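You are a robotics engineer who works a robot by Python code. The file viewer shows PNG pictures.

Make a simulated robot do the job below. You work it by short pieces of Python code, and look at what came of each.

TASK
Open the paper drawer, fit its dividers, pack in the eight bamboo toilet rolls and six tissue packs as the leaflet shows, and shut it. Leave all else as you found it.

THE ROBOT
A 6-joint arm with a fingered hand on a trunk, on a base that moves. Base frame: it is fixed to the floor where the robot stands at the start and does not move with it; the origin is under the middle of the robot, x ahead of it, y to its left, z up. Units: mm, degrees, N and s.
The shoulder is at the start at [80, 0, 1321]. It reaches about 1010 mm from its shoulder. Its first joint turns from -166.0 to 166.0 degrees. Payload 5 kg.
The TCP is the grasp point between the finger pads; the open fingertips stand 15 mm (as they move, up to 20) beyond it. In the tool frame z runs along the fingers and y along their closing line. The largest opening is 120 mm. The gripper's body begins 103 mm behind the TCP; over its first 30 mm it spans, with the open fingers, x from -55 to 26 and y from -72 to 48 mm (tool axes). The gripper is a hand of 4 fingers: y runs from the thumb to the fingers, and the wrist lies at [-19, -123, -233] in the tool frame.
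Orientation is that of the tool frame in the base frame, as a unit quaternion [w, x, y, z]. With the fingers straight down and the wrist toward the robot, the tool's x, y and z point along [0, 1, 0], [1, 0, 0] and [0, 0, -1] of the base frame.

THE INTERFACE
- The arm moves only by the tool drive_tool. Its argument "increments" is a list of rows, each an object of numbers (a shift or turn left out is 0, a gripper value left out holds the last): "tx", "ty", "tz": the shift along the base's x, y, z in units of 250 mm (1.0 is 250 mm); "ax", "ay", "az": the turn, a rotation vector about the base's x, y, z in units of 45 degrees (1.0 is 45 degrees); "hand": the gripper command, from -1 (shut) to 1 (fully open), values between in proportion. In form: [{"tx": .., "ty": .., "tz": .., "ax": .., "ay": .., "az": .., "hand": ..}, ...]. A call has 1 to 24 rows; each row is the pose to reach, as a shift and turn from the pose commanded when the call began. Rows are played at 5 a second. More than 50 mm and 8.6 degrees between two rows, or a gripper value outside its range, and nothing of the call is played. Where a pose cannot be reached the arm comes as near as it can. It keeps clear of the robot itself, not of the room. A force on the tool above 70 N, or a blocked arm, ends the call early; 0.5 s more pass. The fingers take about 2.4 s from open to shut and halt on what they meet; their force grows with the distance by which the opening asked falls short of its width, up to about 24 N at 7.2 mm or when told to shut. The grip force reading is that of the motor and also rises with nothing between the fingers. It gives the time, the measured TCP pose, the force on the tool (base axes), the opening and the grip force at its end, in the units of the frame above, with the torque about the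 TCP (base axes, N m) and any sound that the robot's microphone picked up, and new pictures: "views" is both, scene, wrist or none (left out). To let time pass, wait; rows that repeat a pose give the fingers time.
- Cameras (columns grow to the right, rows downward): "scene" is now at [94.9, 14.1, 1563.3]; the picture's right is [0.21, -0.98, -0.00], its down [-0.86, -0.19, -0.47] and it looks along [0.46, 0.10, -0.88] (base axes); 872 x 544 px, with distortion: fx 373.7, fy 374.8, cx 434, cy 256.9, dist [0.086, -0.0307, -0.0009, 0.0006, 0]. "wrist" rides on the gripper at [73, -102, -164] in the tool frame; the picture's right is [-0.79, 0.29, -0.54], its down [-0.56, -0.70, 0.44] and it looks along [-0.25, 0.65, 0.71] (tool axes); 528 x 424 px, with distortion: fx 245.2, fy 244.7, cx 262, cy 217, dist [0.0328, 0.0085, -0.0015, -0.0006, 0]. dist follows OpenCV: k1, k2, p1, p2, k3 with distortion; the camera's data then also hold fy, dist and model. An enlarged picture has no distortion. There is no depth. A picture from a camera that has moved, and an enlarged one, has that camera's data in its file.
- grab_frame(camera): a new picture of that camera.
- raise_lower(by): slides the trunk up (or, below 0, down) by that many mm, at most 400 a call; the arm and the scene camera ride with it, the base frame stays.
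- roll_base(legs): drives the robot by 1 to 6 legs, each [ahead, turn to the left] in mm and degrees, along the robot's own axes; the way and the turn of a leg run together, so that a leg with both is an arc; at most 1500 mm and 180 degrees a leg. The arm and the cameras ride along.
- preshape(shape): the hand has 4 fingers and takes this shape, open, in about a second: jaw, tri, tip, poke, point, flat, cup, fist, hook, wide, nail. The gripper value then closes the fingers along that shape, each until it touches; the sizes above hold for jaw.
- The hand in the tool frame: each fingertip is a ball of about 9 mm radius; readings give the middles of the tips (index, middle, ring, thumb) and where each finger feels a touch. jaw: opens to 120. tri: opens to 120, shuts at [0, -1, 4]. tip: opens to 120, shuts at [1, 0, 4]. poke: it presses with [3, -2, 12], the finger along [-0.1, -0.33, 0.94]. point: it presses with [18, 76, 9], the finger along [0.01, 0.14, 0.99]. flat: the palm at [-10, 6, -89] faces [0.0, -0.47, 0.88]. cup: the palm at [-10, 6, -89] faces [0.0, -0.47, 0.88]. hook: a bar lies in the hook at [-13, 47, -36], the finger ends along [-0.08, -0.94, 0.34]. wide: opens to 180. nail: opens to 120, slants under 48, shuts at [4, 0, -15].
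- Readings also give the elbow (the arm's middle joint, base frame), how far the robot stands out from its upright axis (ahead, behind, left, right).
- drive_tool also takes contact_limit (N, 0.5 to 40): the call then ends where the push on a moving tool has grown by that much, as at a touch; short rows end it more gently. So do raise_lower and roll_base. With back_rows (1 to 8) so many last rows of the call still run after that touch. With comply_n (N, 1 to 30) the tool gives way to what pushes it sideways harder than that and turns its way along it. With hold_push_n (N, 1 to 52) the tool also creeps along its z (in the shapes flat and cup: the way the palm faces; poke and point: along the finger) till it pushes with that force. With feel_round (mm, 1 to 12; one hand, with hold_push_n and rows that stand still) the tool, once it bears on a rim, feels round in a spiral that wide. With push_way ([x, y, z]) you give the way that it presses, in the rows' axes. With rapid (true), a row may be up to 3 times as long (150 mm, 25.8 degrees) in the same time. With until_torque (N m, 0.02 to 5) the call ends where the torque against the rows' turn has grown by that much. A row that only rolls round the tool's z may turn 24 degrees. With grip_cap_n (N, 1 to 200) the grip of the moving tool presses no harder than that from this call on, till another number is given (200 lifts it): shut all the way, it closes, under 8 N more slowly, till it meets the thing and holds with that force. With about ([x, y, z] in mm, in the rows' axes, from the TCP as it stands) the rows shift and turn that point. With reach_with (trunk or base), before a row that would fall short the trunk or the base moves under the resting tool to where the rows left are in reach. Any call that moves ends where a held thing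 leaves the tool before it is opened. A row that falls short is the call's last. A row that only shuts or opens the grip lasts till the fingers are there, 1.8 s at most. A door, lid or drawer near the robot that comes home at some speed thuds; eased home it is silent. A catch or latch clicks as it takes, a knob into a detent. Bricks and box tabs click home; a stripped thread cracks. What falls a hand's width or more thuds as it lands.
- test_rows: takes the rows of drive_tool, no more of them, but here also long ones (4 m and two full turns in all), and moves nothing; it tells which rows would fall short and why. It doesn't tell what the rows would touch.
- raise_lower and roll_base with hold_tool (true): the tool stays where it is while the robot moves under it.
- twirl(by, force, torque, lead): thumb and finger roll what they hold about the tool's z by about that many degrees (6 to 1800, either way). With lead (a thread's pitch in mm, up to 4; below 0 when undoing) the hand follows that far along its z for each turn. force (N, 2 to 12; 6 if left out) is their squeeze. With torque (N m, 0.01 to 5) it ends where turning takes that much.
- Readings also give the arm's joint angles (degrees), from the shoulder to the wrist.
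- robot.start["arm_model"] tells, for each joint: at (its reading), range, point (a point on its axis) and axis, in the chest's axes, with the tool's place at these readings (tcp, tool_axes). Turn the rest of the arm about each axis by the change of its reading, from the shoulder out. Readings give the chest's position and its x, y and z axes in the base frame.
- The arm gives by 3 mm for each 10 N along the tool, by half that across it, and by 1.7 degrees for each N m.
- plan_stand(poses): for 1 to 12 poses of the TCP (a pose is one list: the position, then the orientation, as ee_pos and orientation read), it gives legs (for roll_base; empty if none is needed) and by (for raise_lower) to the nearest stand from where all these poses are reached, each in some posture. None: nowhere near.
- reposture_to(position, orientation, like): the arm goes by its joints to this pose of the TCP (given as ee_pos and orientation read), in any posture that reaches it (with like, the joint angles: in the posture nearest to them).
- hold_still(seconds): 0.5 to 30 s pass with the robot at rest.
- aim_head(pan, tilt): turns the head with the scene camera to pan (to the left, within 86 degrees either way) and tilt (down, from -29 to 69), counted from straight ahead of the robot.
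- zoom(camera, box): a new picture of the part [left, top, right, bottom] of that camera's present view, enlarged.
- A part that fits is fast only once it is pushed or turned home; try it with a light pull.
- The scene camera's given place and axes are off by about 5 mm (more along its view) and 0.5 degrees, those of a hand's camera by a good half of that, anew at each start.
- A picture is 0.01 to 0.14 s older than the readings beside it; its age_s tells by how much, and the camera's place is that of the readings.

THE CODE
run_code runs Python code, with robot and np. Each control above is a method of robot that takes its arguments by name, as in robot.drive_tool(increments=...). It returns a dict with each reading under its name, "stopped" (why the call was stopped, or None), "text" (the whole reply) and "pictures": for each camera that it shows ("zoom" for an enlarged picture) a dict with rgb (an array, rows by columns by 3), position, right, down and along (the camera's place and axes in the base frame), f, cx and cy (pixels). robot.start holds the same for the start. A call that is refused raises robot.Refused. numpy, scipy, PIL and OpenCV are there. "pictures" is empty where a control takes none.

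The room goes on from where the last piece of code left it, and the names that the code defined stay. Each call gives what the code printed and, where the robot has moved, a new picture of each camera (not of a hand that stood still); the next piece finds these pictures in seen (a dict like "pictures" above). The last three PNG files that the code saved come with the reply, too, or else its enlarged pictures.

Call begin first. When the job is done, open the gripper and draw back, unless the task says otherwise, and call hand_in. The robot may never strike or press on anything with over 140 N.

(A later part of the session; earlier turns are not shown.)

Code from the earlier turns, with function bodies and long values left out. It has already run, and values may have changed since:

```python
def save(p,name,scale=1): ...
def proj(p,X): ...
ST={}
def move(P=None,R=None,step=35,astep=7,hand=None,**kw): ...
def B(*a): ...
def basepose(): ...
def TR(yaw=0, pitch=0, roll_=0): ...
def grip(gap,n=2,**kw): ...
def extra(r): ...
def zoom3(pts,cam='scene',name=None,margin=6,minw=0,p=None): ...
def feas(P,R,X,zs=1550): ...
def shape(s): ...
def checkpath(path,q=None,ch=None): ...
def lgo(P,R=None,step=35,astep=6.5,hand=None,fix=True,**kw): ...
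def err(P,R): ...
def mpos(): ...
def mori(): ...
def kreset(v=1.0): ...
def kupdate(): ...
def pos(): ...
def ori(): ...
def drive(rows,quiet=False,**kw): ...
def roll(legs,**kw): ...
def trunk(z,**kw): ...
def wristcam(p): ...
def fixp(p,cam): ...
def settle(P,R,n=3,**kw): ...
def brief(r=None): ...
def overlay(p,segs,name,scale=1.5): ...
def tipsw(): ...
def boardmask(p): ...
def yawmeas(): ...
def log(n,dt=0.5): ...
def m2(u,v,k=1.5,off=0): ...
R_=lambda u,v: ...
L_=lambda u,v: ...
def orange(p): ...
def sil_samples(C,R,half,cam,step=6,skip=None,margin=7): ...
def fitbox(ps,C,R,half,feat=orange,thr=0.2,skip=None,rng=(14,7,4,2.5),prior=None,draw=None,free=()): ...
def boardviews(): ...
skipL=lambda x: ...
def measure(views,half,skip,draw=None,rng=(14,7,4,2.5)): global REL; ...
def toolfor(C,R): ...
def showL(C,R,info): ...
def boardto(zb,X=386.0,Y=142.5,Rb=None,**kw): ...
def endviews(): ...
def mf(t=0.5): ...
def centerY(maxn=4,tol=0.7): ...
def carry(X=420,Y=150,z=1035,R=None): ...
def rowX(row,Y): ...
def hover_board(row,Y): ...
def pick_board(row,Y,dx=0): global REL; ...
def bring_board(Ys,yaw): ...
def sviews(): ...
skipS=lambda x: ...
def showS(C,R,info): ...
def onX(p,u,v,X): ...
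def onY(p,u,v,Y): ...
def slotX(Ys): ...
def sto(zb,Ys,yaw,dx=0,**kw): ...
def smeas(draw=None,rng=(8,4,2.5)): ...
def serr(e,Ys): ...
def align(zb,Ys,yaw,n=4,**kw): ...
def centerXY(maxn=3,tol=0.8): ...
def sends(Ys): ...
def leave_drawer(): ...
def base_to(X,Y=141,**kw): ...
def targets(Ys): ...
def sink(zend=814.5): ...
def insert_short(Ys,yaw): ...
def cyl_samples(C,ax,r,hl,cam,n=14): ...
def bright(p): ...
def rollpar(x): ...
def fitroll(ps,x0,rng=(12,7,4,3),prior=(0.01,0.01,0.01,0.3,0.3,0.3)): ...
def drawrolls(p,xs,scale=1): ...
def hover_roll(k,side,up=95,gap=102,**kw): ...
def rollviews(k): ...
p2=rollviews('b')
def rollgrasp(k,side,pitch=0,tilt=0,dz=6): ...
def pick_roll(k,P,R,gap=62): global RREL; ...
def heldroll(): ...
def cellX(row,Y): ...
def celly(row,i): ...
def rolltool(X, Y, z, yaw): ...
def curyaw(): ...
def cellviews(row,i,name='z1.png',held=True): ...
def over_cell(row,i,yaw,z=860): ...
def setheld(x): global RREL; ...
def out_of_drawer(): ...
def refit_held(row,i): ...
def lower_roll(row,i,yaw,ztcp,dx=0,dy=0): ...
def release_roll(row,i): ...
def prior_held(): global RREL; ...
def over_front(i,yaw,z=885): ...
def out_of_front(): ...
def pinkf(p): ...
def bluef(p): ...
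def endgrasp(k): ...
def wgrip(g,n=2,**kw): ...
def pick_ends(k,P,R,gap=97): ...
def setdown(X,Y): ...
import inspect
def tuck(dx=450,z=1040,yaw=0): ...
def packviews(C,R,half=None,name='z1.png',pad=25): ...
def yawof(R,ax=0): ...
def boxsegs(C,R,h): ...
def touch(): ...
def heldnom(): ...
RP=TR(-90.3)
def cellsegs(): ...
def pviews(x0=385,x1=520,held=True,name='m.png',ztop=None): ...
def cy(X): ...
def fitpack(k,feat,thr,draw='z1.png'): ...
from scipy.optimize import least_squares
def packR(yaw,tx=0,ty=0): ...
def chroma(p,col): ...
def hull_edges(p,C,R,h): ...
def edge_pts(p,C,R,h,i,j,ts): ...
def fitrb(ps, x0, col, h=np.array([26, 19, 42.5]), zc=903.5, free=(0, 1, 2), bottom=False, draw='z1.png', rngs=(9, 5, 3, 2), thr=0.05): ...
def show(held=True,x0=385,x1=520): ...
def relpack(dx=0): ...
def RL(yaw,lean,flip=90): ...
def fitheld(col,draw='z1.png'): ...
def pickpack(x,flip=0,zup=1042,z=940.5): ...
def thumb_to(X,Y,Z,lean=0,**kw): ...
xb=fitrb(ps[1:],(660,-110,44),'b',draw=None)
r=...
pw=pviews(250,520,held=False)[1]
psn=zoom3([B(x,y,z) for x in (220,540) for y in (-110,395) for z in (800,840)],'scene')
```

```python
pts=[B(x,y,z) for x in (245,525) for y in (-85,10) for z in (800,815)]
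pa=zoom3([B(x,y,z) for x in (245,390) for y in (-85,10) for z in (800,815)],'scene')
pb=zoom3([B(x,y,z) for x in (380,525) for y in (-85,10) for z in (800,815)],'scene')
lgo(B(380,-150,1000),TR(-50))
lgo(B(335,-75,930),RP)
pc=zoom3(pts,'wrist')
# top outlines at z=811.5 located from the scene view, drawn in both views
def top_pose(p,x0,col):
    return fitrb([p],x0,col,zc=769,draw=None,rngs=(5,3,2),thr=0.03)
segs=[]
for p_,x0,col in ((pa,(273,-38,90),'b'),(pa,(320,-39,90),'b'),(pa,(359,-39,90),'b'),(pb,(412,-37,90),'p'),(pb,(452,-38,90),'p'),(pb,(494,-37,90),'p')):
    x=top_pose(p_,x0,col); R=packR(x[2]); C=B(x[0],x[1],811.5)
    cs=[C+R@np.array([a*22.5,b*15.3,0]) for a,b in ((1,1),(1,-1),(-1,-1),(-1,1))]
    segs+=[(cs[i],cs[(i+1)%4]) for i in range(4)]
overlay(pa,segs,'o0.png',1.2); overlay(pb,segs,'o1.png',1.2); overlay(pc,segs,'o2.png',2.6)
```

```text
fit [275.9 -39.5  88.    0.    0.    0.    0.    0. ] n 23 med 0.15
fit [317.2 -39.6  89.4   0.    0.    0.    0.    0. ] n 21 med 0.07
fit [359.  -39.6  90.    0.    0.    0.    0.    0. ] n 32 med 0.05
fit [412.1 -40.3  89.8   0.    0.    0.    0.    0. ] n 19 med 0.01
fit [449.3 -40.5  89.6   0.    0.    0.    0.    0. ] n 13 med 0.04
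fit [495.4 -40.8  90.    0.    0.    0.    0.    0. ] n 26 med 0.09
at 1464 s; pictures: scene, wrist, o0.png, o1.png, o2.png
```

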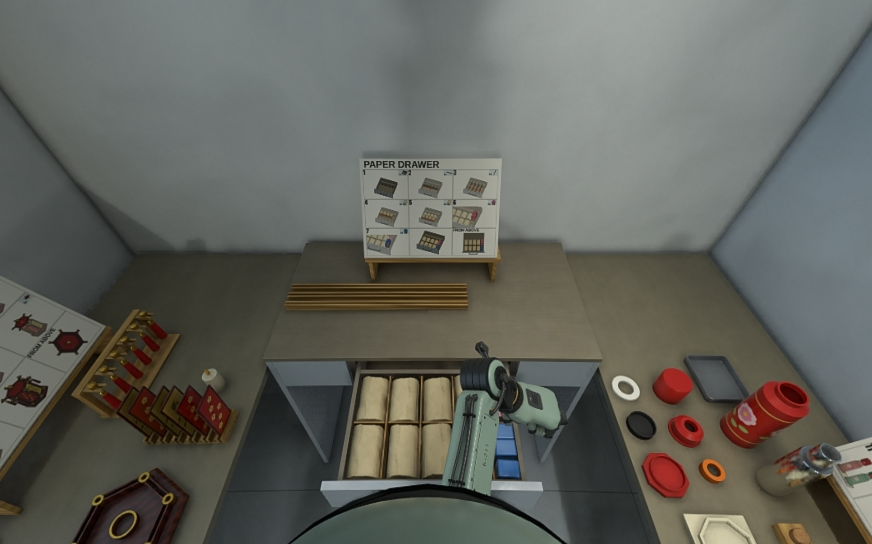

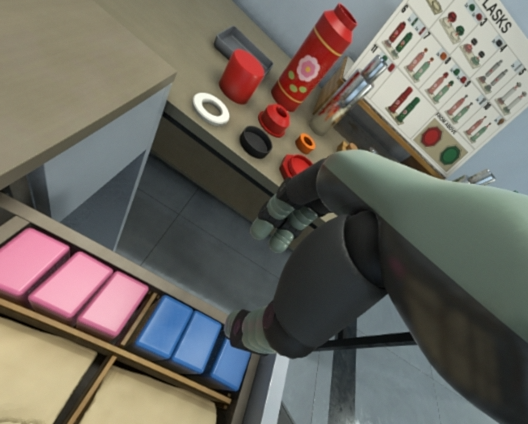

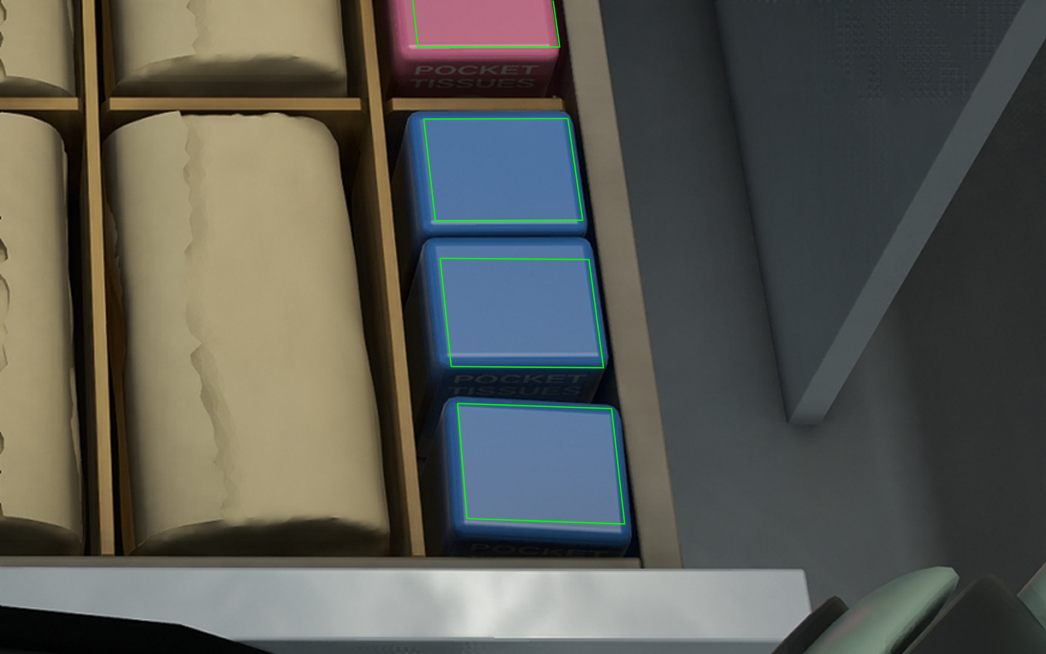

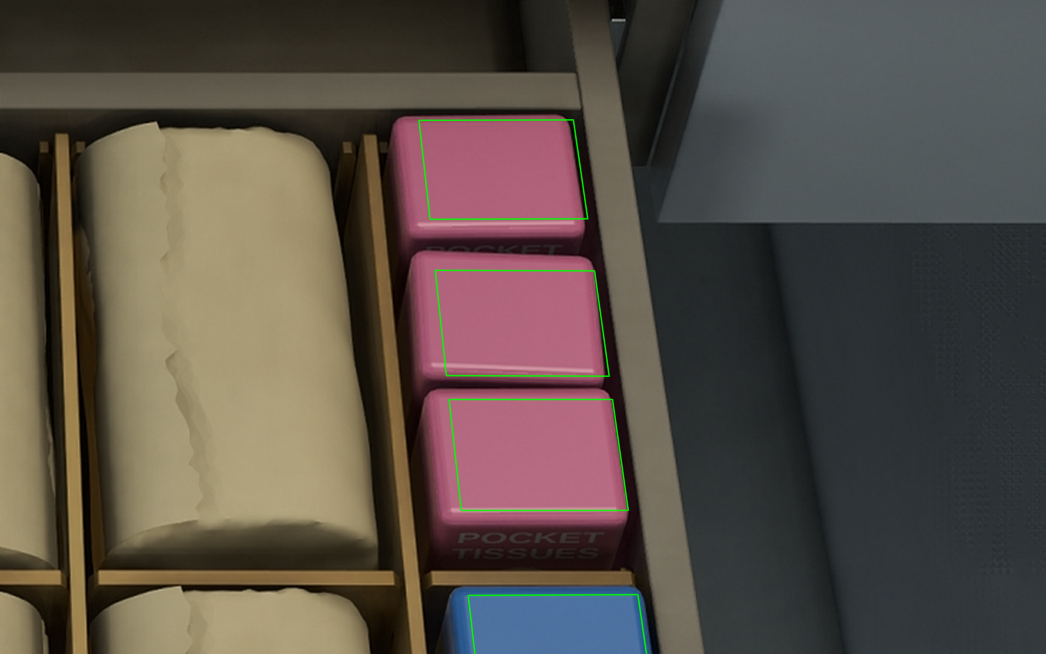

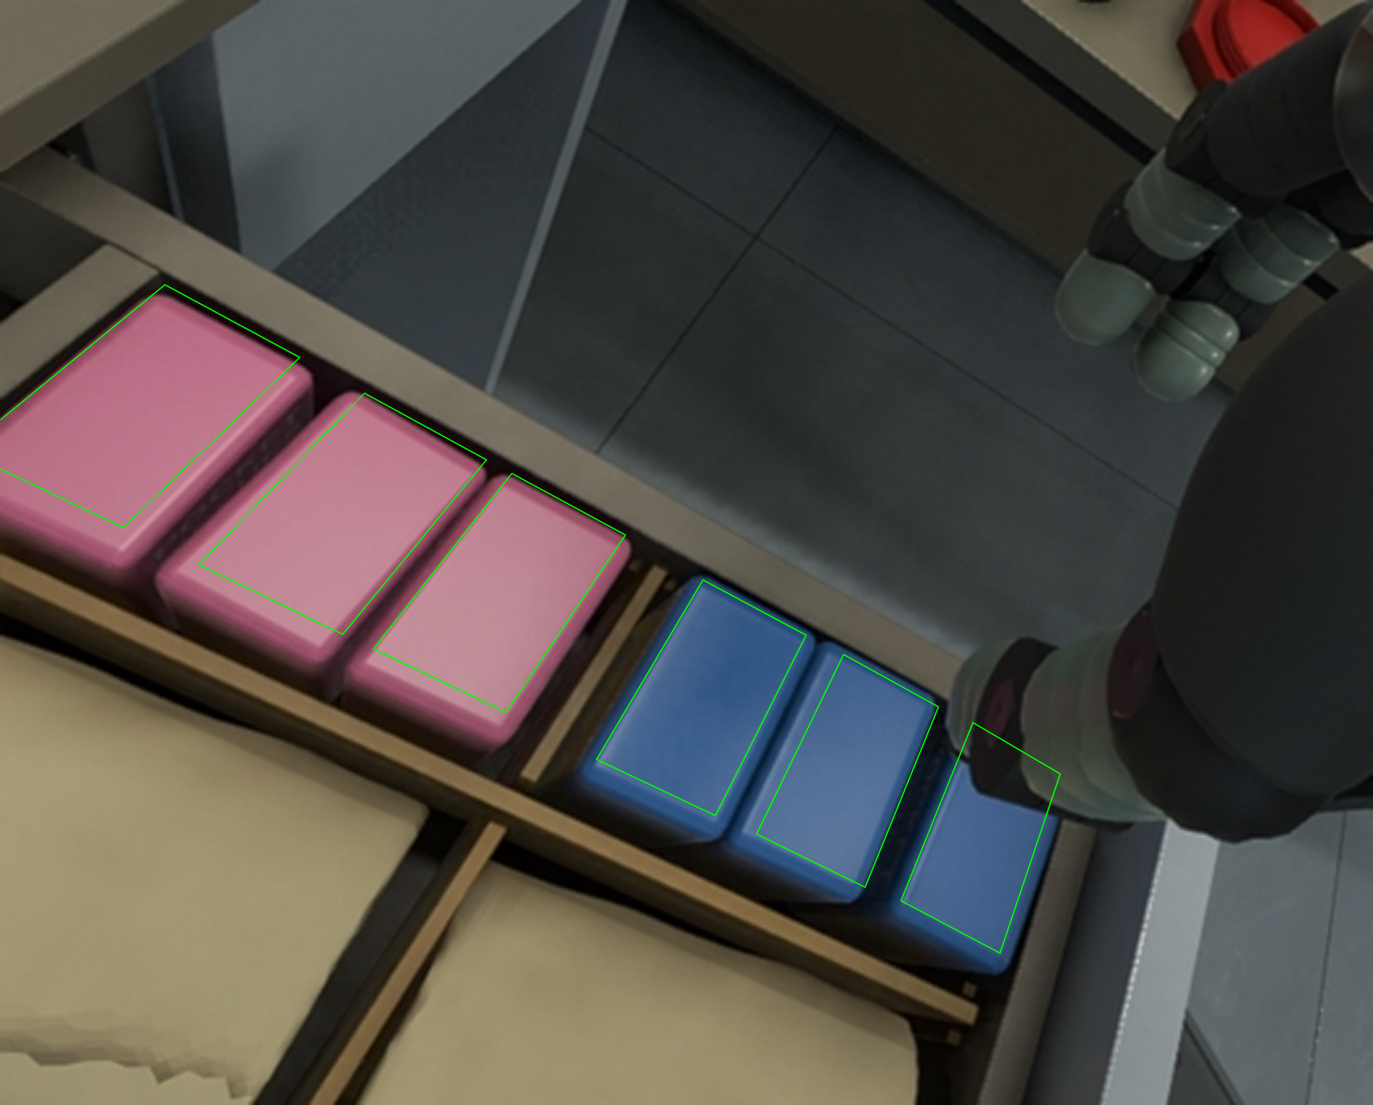

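```python
for pitch in (45,55):
    R=TR(0,pitch)
    for zs in (1200,1270,1345):
        for X in (-440,-410,-380,-350,-320):
            a=feas(B(192,162,766),R,X,zs); b=feas(B(506,162,766),R,X,zs); c=feas(B(192,162,766)-R[:,2]*60,R,X,zs)
            print(pitch,zs,X,'start',np.round(a[0]).astype(int).tolist(),round(a[1],1),'end',np.round(b[0]).astype(int)[[1,3,5]].tolist(),round(b[1],1),'pre J2',round(c[0][1]),round(c[1],1))
```

```text
45 1200 -440 start [0, -11, 0, 116, -1, -23, 1] 0.0 end [37, 50, -5] 0.0 pre J2 -16 0.0
45 1200 -410 start [-1, -15, 0, 119, -1, -22, 1] 0.0 end [31, 61, -10] 0.0 pre J2 -20 0.0
45 1200 -380 start [-1, -19, 0, 123, -2, -21, 2] 0.0 end [26, 69, -13] 0.0 pre J2 -25 0.0
45 1200 -350 start [-1, -24, 0, 126, -2, -20, 2] 0.0 end [21, 77, -16] 0.0 pre J2 -30 0.0
45 1200 -320 start [-1, -29, 0, 128, -3, -18, 3] 0.0 end [17, 84, -18] 0.0 pre J2 -35 0.0
45 1270 -440 start [0, -11, 0, 104, -2, -11, 2] 0.0 end [45, 22, 15] 0.0 pre J2 -17 0.0
45 1270 -410 start [-1, -15, 0, 108, -3, -11, 3] 0.0 end [34, 43, 5] 0.0 pre J2 -22 0.0
45 1270 -380 start [-1, -20, 0, 111, -4, -10, 4] 0.0 end [28, 55, 0] 0.0 pre J2 -26 0.0
45 1270 -350 start [-1, -24, 0, 114, -5, -8, 5] 0.0 end [22, 64, -4] 0.0 pre J2 -31 0.0
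45 1270 -320 start [-1, -28, 0, 116, -7, -6, 7] 0.0 end [17, 71, -6] 0.0 pre J2 -35 0.0
45 1345 -440 start [0, -9, 0, 90, -161, -1, 161] 0.0 end [47, 12, 20] 38.4 pre J2 -17 0.0
45 1345 -410 start [-1, -14, 0, 94, -164, -2, 164] 0.0 end [45, 12, 23] 17.0 pre J2 -21 0.0
45 1345 -380 start [-1, -18, 0, 97, 12, 3, -12] 0.0 end [37, 23, 22] 0.0 pre J2 -25 0.0
45 1345 -350 start [-1, -22, 0, 100, 10, 4, -9] 0.0 end [27, 42, 13] 0.0 pre J2 -29 0.0
45 1345 -320 start [-1, -26, 0, 102, 8, 6, -8] 0.0 end [21, 53, 9] 0.0 pre J2 -33 0.0
55 1200 -440 start [0, -13, 0, 110, -5, -5, 5] 0.0 end [37, 42, 13] 0.0 pre J2 -19 0.0
55 1200 -410 start [-1, -17, 0, 113, -7, -4, 7] 0.0 end [31, 54, 7] 0.0 pre J2 -24 0.0
55 1200 -380 start [-1, -21, 0, 116, -11, -3, 11] 0.0 end [25, 64, 4] 0.0 pre J2 -29 0.0
55 1200 -350 start [-1, -26, 0, 119, -24, -2, 24] 0.0 end [20, 71, -1] 0.0 pre J2 -33 0.0
55 1200 -320 start [-1, -30, 0, 122, -115, -1, 115] 0.0 end [15, 78, -1] 0.0 pre J2 -38 0.0
55 1270 -440 start [0, -12, 0, 97, 4, 6, -4] 0.0 end [47, 12, 31] 13.1 pre J2 -19 0.0
55 1270 -410 start [-1, -16, 0, 101, 4, 7, -4] 0.0 end [38, 28, 26] 0.0 pre J2 -24 0.0
55 1270 -380 start [-1, -20, 0, 104, 4, 8, -4] 0.0 end [29, 45, 18] 0.0 pre J2 -28 0.0
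55 1270 -350 start [-1, -24, 0, 106, 4, 10, -4] 0.0 end [22, 55, 14] 0.0 pre J2 -32 0.0
55 1270 -320 start [-1, -28, 0, 109, 4, 11, -4] 0.0 end [17, 64, 11] 0.0 pre J2 -36 0.0
55 1345 -440 start [0, -9, 0, 81, 1, 19, -1] 0.0 end [45, 12, 28] 53.4 pre J2 -17 0.0
55 1345 -410 start [-1, -13, 0, 85, 2, 20, -2] 0.0 end [43, 12, 32] 34.0 pre J2 -21 0.0
55 1345 -380 start [-1, -17, 0, 88, 2, 21, -2] 0.0 end [40, 12, 37] 16.1 pre J2 -25 0.0
55 1345 -350 start [-1, -20, 0, 91, 2, 22, -2] 0.0 end [36, 16, 40] 0.0 pre J2 -29 0.0
55 1345 -320 start [-1, -24, 0, 93, 2, 23, -2] 0.0 end [24, 39, 29] 0.0 pre J2 -33 0.0
at 1464 s; pictures: none, as the robot has not moved
```

```python
lgo(B(380,30,1000),TR(-45))
tuck(dx=470)
shape('jaw')
base_to(-490)
grip(36,4,grip_cap_n=12)
trunk(1345)
brief()
Rh=TR(-0.3,55)
BAR=B(195,162,766)
lgo(B(60,162,860),TR(0,35))
lgo(BAR-Rh[:,2]*55,Rh)
settle(BAR-Rh[:,2]*55,Rh,3)
brief(); print([l for l in ST['text'].split('\n') if l.startswith('fingertips')])
pts=[B(x,y,z) for x in (150,250) for y in (30,260) for z in (730,845)]
p1=zoom3(pts,'scene'); p2=zoom3(pts,'wrist')
segs=[(B(195,54,766),B(195,230,766)),(B(224,-100,840),B(224,390,840)),(B(242,-100,840),B(242,390,840))]
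overlay(p1,segs,'o0.png',1.3); overlay(p2,segs,'o1.png',2)
```

```text
desk frame (array([-495.5,  141.3]), -0.09999999999999964)
t 1477.8 cmd [-22.3 140.9 835.4] meas [-22.3 140.9 835.4] F [-0.7  0.2  0.2] T [0.01, 0.0, -0.02] gap 36.7 gf 0.0 q [4, -12, 0, 130, 2, -81, -3]
Traceback (most recent call last):
  File "code166", line 10, in <module>
    lgo(B(60,162,860),TR(0,35))
    ~~~^^^^^^^^^^^^^^^^^^^^^^^^
  File "code44", line 14, in lgo
    if w>2 or qs[:,1].min()<-16.5: raise Exception('line not feasible %.1f %s %s'%(w,qs[-1],qs.min(0)))
                                   ^^^^^^^^^^^^^^^^^^^^^^^^^^^^^^^^^^^^^^^^^^^^^^^^^^^^^^^^^^^^^^^^^^^^
Exception: line not feasible 0.0 [ -0.8 -19.2   0.  121.   -1.  -29.8   1. ] [ -0.8 -19.2   0.  121.   -1.  -73.6  -3.2]
at 1478 s; pictures: scene, wrist
```

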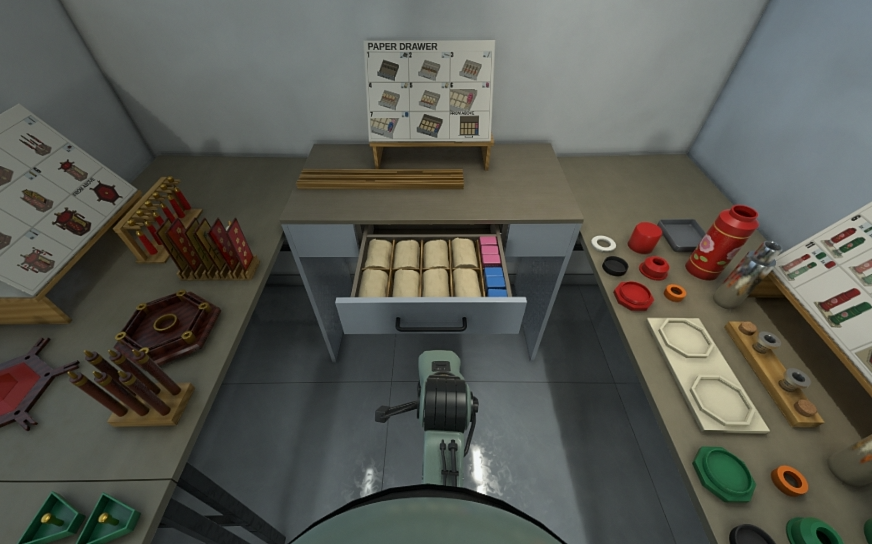

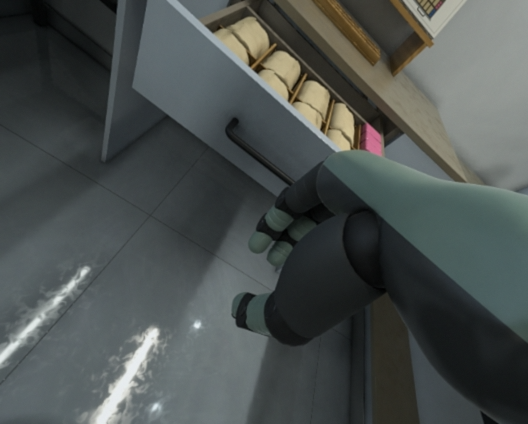

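```python
lgo(B(100,162,825),TR(0,25))
lgo(BAR-Rh[:,2]*55,Rh)
settle(BAR-Rh[:,2]*55,Rh,3)
brief(); print([l for l in ST['text'].split('\n') if l.startswith('fingertips')])
pts=[B(x,y,z) for x in (150,250) for y in (30,260) for z in (730,845)]
p1=zoom3(pts,'scene'); p2=zoom3(pts,'wrist')
segs=[(B(195,54,766),B(195,230,766)),(B(224,-100,840),B(224,390,840)),(B(242,-100,840),B(242,390,840))]
overlay(p1,segs,'o0.png',1.3); overlay(p2,segs,'o1.png',2)
```

```text
>>  ["out of reach, approached as far as the arm can: row 4 (row 4: the arm can't take that pose from this posture; short by 4.0 mm and 2.0 degrees)"]
t 1485.0 cmd [149.8 162.1 797.5] meas [149.2 161.3 797.4] F [ 0.4 -0.1  0. ] T [0.01, -0.03, -0.01] gap 36.5 gf 0.0 q [-1, -8, 0, 86, 4, 14, -4]
['fingertips: [[7.9, 27.4, 4.9], [-13.6, 27.1, 4.7], [-35.4, 27.4, 0.2], [-0.1, -28.5, 3.1]]']
at 1485 s; pictures: scene, wrist, o0.png, o1.png
```

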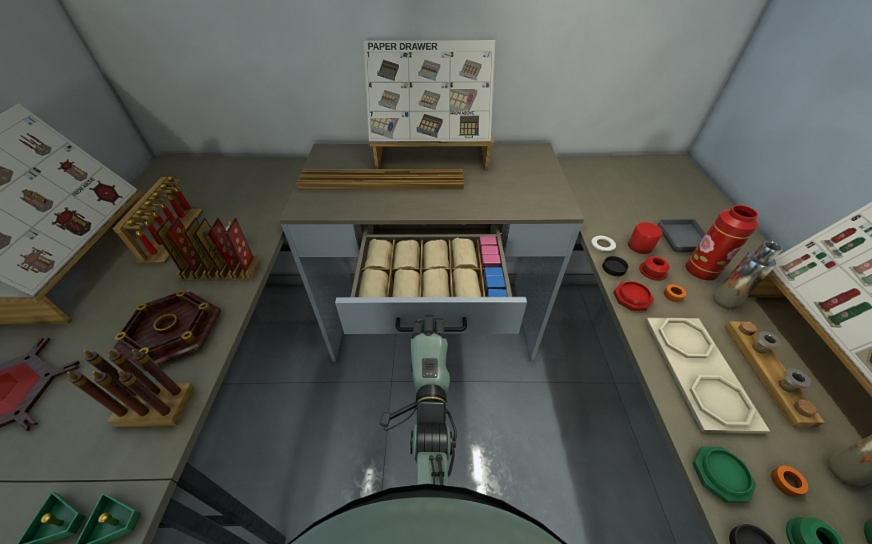

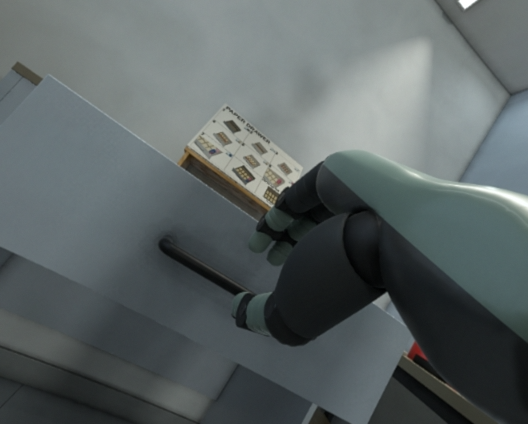

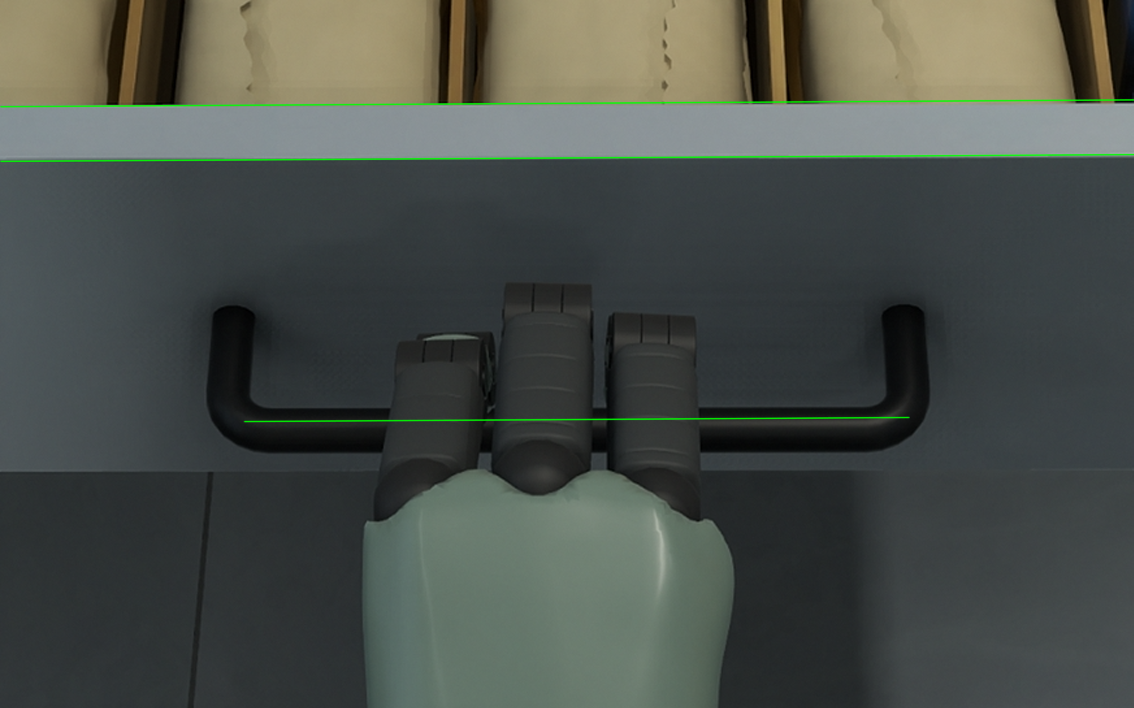

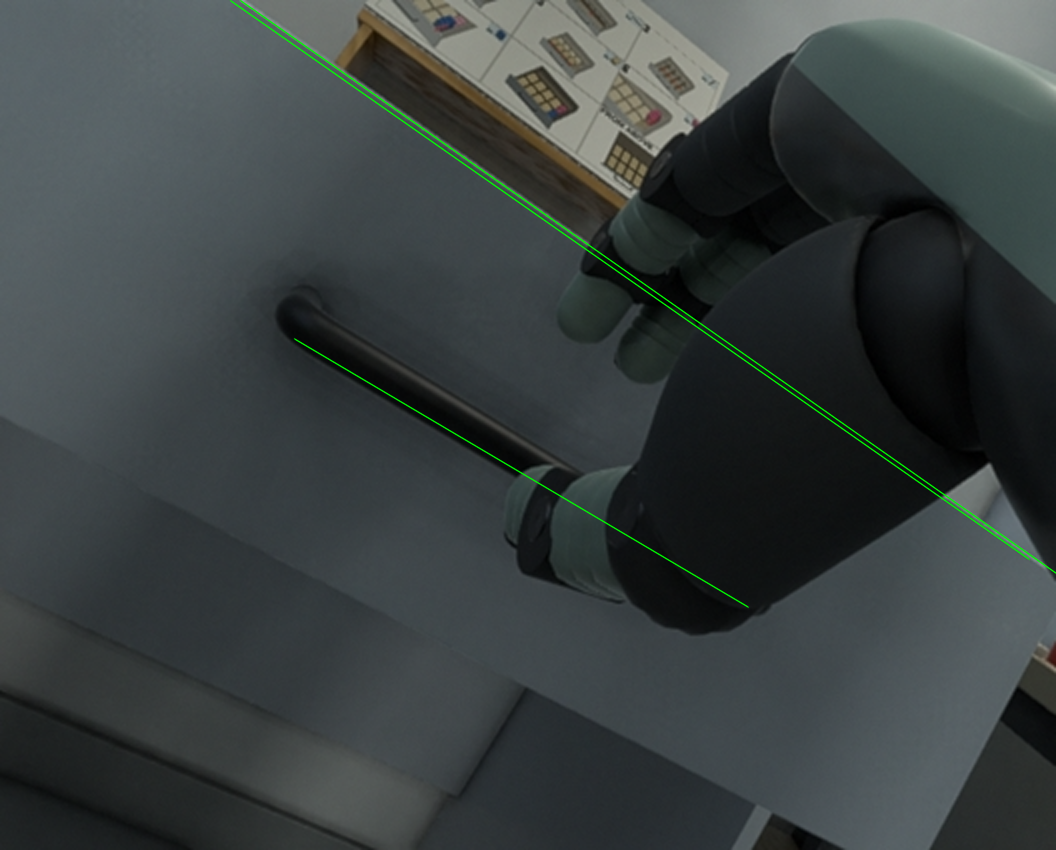

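```python
def res(v):
    o=[]
    for p,uvs in ((p1,[(320/1.3,430/1.3),(800/1.3,428.5/1.3)]),(p2,[(400/2,382/2),(500/2,444/2)])):
        a=np.ravel(proj(p,B(v[0]+0.4,60,v[1]))); b=np.ravel(proj(p,B(v[0]-0.4,225,v[1]))); t=(b-a)/np.linalg.norm(b-a)
        for u in uvs: d=np.array(u)-a; o.append(d[0]*t[1]-d[1]*t[0])
    return o
v=least_squares(res,[190,770]).x; print(v,res(v))
BAR=B(v[0],158,v[1])
G=BAR-Rh[:,2]*2
move(G-Rh[:,2]*35,Rh,step=12)
r=move(G,Rh,step=6,contact_limit=3); print(r['stopped']); brief()
r=grip(0,5,grip_cap_n=12); brief(); print(touch(),mf(0.5))
```

```text
[187.9 771.7] [np.float64(-1.310979635865659), np.float64(1.3118637249790088), np.float64(-0.49207839618020444), np.float64(0.5123653969936299)]
None
t 1487.5 cmd [186.2 158.2 773. ] meas [185.7 158.9 773.7] F [ 0.1 -0.5 -0.2] T [-0.02, -0.02, 0.01] gap 36.5 gf 0.0 q [0, -2, 0, 76, 1, 18, -2]
t 1489.9 cmd [186.2 158.2 773. ] meas [185.2 159.1 774.6] F [0.6 0.2 2.5] T [-0.19, -0.04, 0.01] gap 6.8 gf 12.2 q [0, -2, 0, 76, 1, 18, -1]
['finger_gap: 6.8', 'touch: [[6.7, 4.0, 4.9], [-14.0, 4.1, 5.0], [-36.2, 3.7, 3.6], [0.1, -7.8, 3.8]]'] [0.4 0.3 2.4]
at 1490 s; pictures: scene, wrist
```

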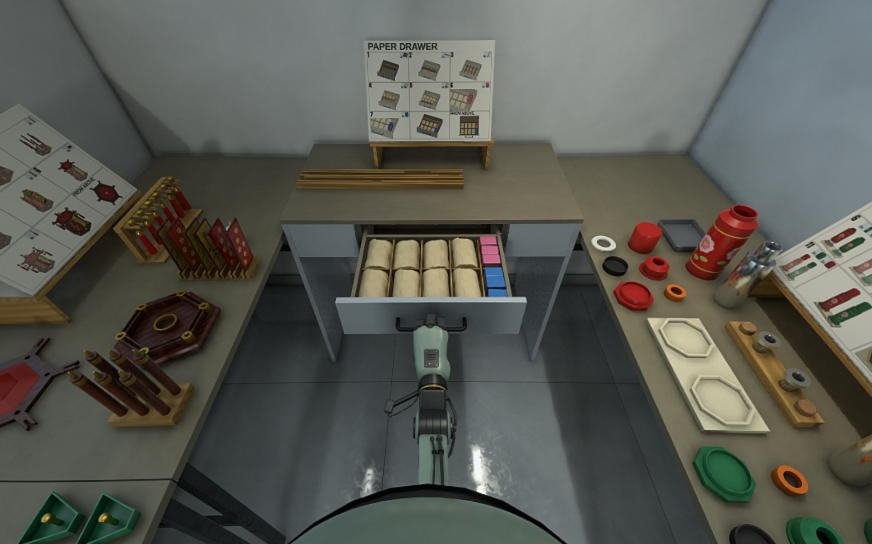

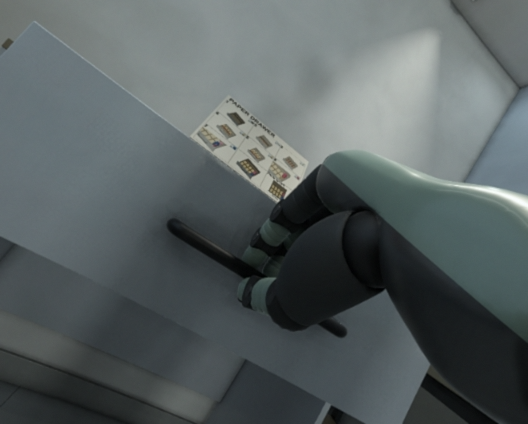

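```python
def push_to(X,step=5,lim=12):
    return move(B(X,158.5-0.0047*(X-186),773.8),Rh,step=step,contact_limit=lim)
print([ (np.round(q).astype(int).tolist(),round(e,1)) for q,e in (feas(B(x,158,774),Rh,-495.5,1345) for x in (340,360))])
r=push_to(200,step=2.5); print(r['stopped']); brief()
if not r['stopped']:
    r=push_to(270); print(r['stopped']); brief(); print(touch())
if not r['stopped']:
    r=push_to(345); print(r['stopped']); brief(); print(touch(),extra(r))
```

```text
[([0, 25, 0, 39, 1, 28, -1], 0.0), ([0, 31, 0, 27, 1, 33, 0], 0.0)]
None
t 1492.0 cmd [200.  158.4 773.8] meas [198.4 160.1 775.1] F [-4.4  2.5  1.7] T [-0.15, 0.05, 0.06] gap 6.8 gf 11.6 q [0, 0, 0, 74, 0, 18, -1]
None
t 1495.4 cmd [270.  158.1 773.8] meas [268.7 158.6 774.2] F [-5.2 -0.6  4.1] T [-0.16, -0.04, 0.08] gap 6.5 gf 11.9 q [0, 11, 0, 60, 0, 21, -1]
['finger_gap: 6.5', 'touch: [[8.2, 2.4, 5.5], [-14.0, 2.8, 5.7], [-36.0, 2.5, 3.6], [-0.2, -8.9, 4.4]]']
None
t 1499.1 cmd [345.  157.8 773.8] meas [344.9 158.8 774.5] F [-4.5  1.3  2.6] T [-0.17, 0.05, 0.09] gap 6.1 gf 11.8 q [0, 27, 0, 35, 0, 30, 0]
['finger_gap: 6.1', 'touch: [[8.0, 3.1, 4.6], [-14.0, 3.1, 5.8], [-36.0, 3.1, 3.1], [0.3, -9.0, 3.7]]'] []
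at 1499 s; pictures: scene, wrist
```

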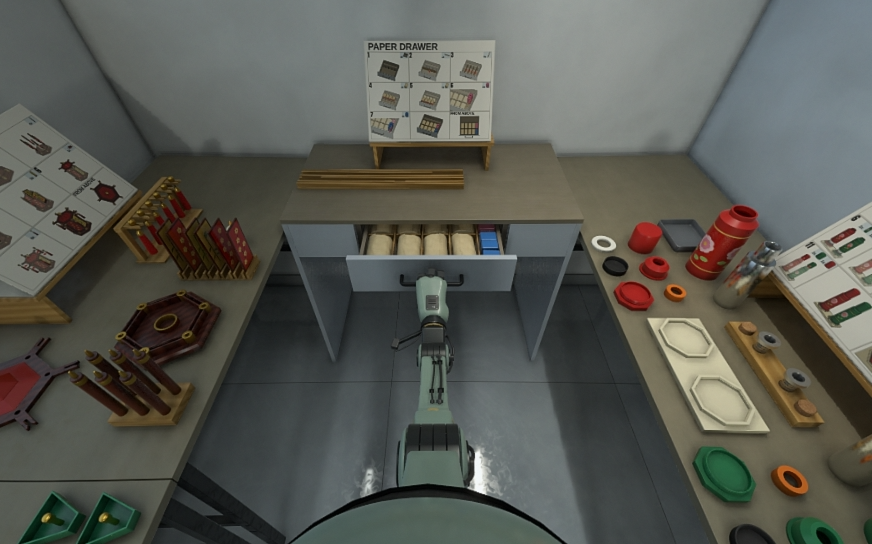

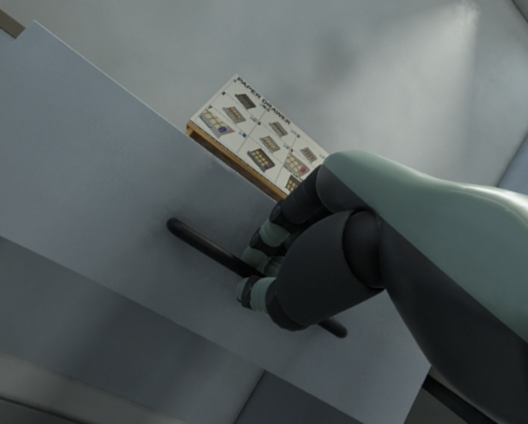

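```python
grip(36,5)
move(pos()-Rh[:,2]*45,Rh,step=12)
Pw=pos().copy()
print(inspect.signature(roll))
r=roll([[195,0]],hold_tool=True) if 'kw' in inspect.signature(roll).parameters else None
print(None if r is None else r['stopped']); brief(); print(basepose())
settle(Pw,Rh,3); brief()
```

```text
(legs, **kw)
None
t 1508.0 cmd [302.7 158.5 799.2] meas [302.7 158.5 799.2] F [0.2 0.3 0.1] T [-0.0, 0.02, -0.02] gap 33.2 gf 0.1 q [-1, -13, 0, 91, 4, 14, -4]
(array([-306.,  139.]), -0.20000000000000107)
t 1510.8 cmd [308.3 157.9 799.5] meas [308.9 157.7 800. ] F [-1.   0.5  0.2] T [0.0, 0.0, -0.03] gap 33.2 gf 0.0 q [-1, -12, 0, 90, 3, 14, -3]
at 1511 s; pictures: scene, wrist
```

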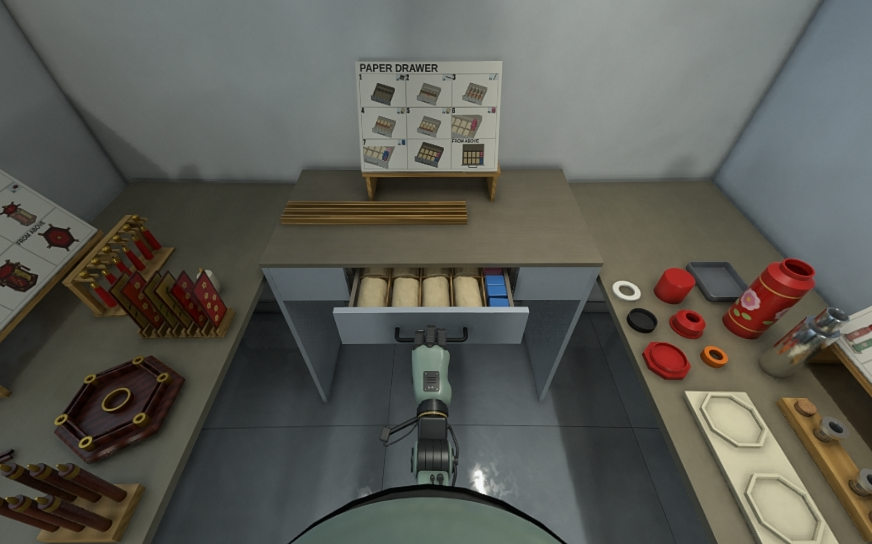

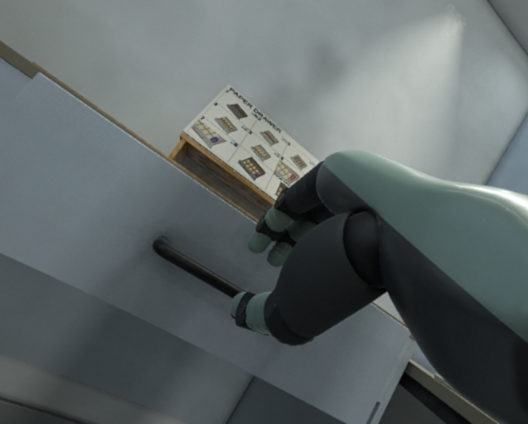

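```python
G=B(344,157.8,773)
r=move(G,Rh,step=6,contact_limit=3); print(r['stopped']); brief()
r=grip(0,5,grip_cap_n=12); brief(); print(touch(),mf(0.5))
r=push_to(356,step=2.5); print(r['stopped']); brief()
if not r['stopped']:
    r=push_to(420); print(r['stopped']); brief(); print(touch())
pts=[B(x,y,z) for x in (430,545) for y in (-120,410) for z in (740,860)]
save(zoom3(pts,'scene'),'z1.png')
if not r['stopped']:
    r=push_to(475,step=4); print(r['stopped']); brief(); print(touch(),extra(r))
save(zoom3(pts,'scene'),'z2.png')
```

```text
None
t 1513.1 cmd [344.1 158.1 772.9] meas [344.6 159.1 772.3] F [ 0.1 -0.2  0. ] T [0.03, 0.01, 0.04] gap 33.2 gf 0.0 q [0, -6, 0, 80, 1, 18, -1]
t 1515.2 cmd [344.1 158.1 772.9] meas [344.7 158.  772.5] F [ 3.6 -0.5  2.3] T [-0.09, -0.03, 0.08] gap 7.3 gf 12.5 q [0, -6, 0, 80, 0, 18, -1]
['finger_gap: 7.3', 'touch: [[8.4, 3.7, 3.8], [-14.1, 4.3, 3.1], [-36.3, 3.9, 1.7], [-0.3, -8.0, 2.5]]'] [ 2.8 -0.9  1.5]
None
t 1517.2 cmd [356.  157.7 773.8] meas [354.  157.6 769.8] F [-5.3  0.7 -2.9] T [0.02, -0.09, 0.03] gap 5.2 gf 12.2 q [0, -5, 0, 78, 0, 18, 0]
  >> stopped in row 11: the held thing left the tool; the commanded pose is []
stopped in row 11: the held thing left the tool; the commanded pose is now the measured one
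t 1519.8 cmd [399.5 155.7 767. ] meas [399.5 155.7 767. ] F [ 2.2 -0.2 -0.1] T [-0.02, -0.08, 0.01] gap 4.7 gf 11.9 q [0, 2, 0, 70, 0, 20, 0]
['finger_gap: 4.7', 'touch: [[7.5, -0.2, -3.9], -, [-35.4, 1.2, -6.2], [2.2, -7.8, -6.6]]']
at 1520 s; pictures: scene, wrist, z1.png, z2.png
```

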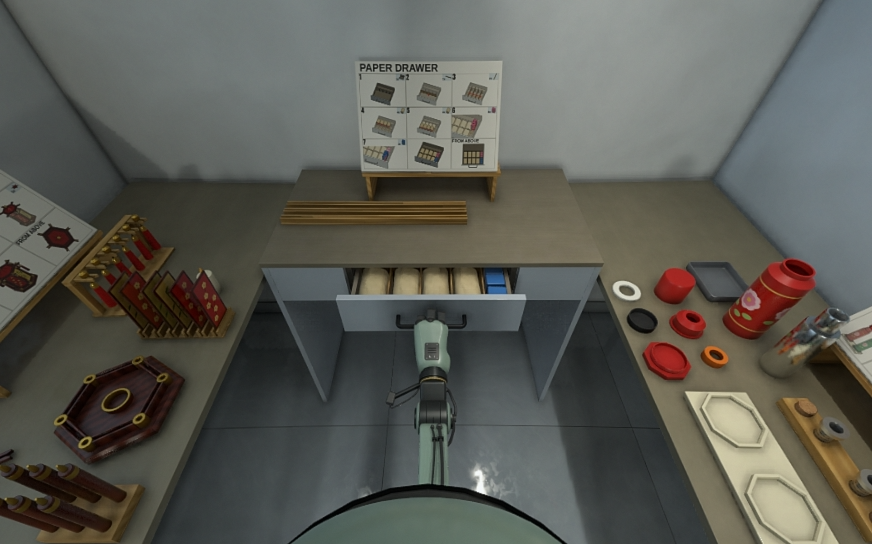

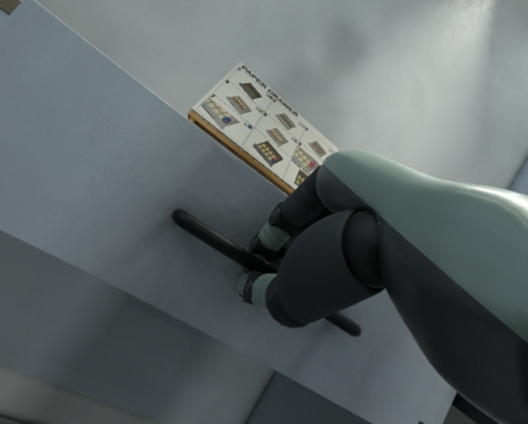

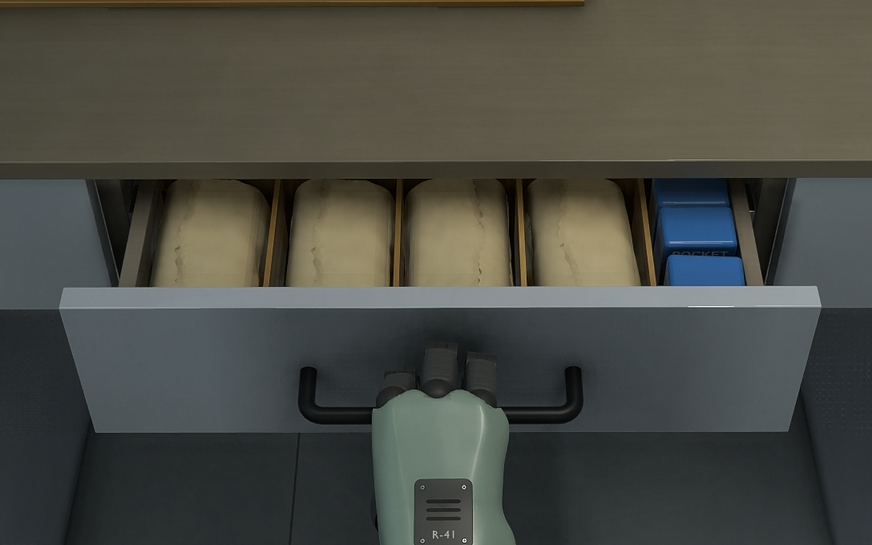

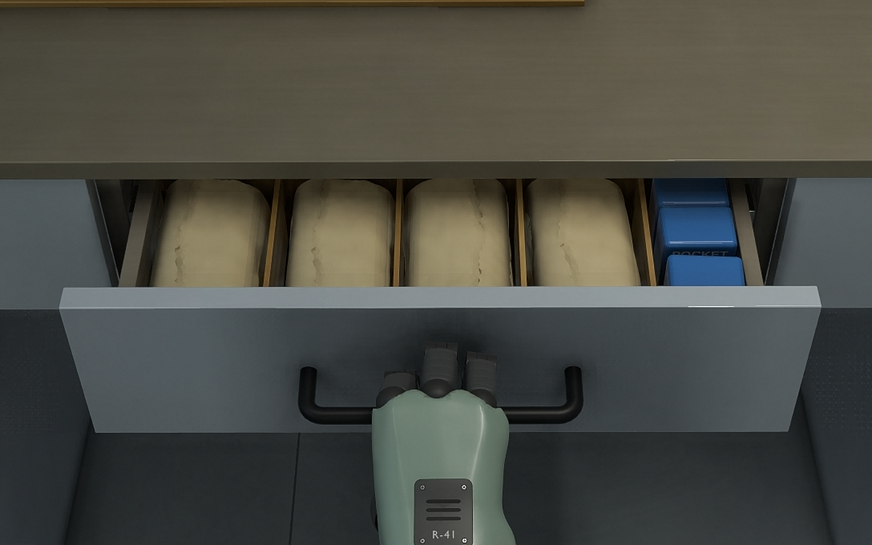

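```python
grip(36,5); brief(); print(touch())
move(pos()-Rh[:,2]*55,Rh,step=10)
settle(B(352,157.5,799),Rh,2); brief()
pts=[B(x,y,z) for x in (350,450) for y in (30,260) for z in (730,845)]
p1=zoom3(pts,'scene'); p2=zoom3(pts,'wrist')
segs=[(B(390,54,771),B(390,230,771)),(B(426,-100,840),B(426,390,840)),(B(444,-100,840),B(444,390,840))]
overlay(p1,segs,'o0.png',1.3); overlay(p2,segs,'o1.png',2)
```

```text
t 1522.5 cmd [399.5 155.7 767. ] meas [392.8 157.5 768. ] F [-4.6  0.5 -1.3] T [0.0, -0.13, -0.06] gap 34.7 gf 0.1 q [0, 1, 0, 71, 1, 20, -1]
['finger_gap: 34.7', 'touch: [[13.1, 29.4, 15.0], [-15.6, 49.2, 1.3], -, -]']
t 1526.5 cmd [351.8 157.4 799.1] meas [351.2 157.1 799.5] F [ 0.5 -0.4 -0.1] T [0.02, 0.01, 0.03] gap 35.6 gf 0.0 q [0, -7, 0, 85, 1, 14, -1]
at 1526 s; pictures: scene, wrist, o0.png, o1.png
```

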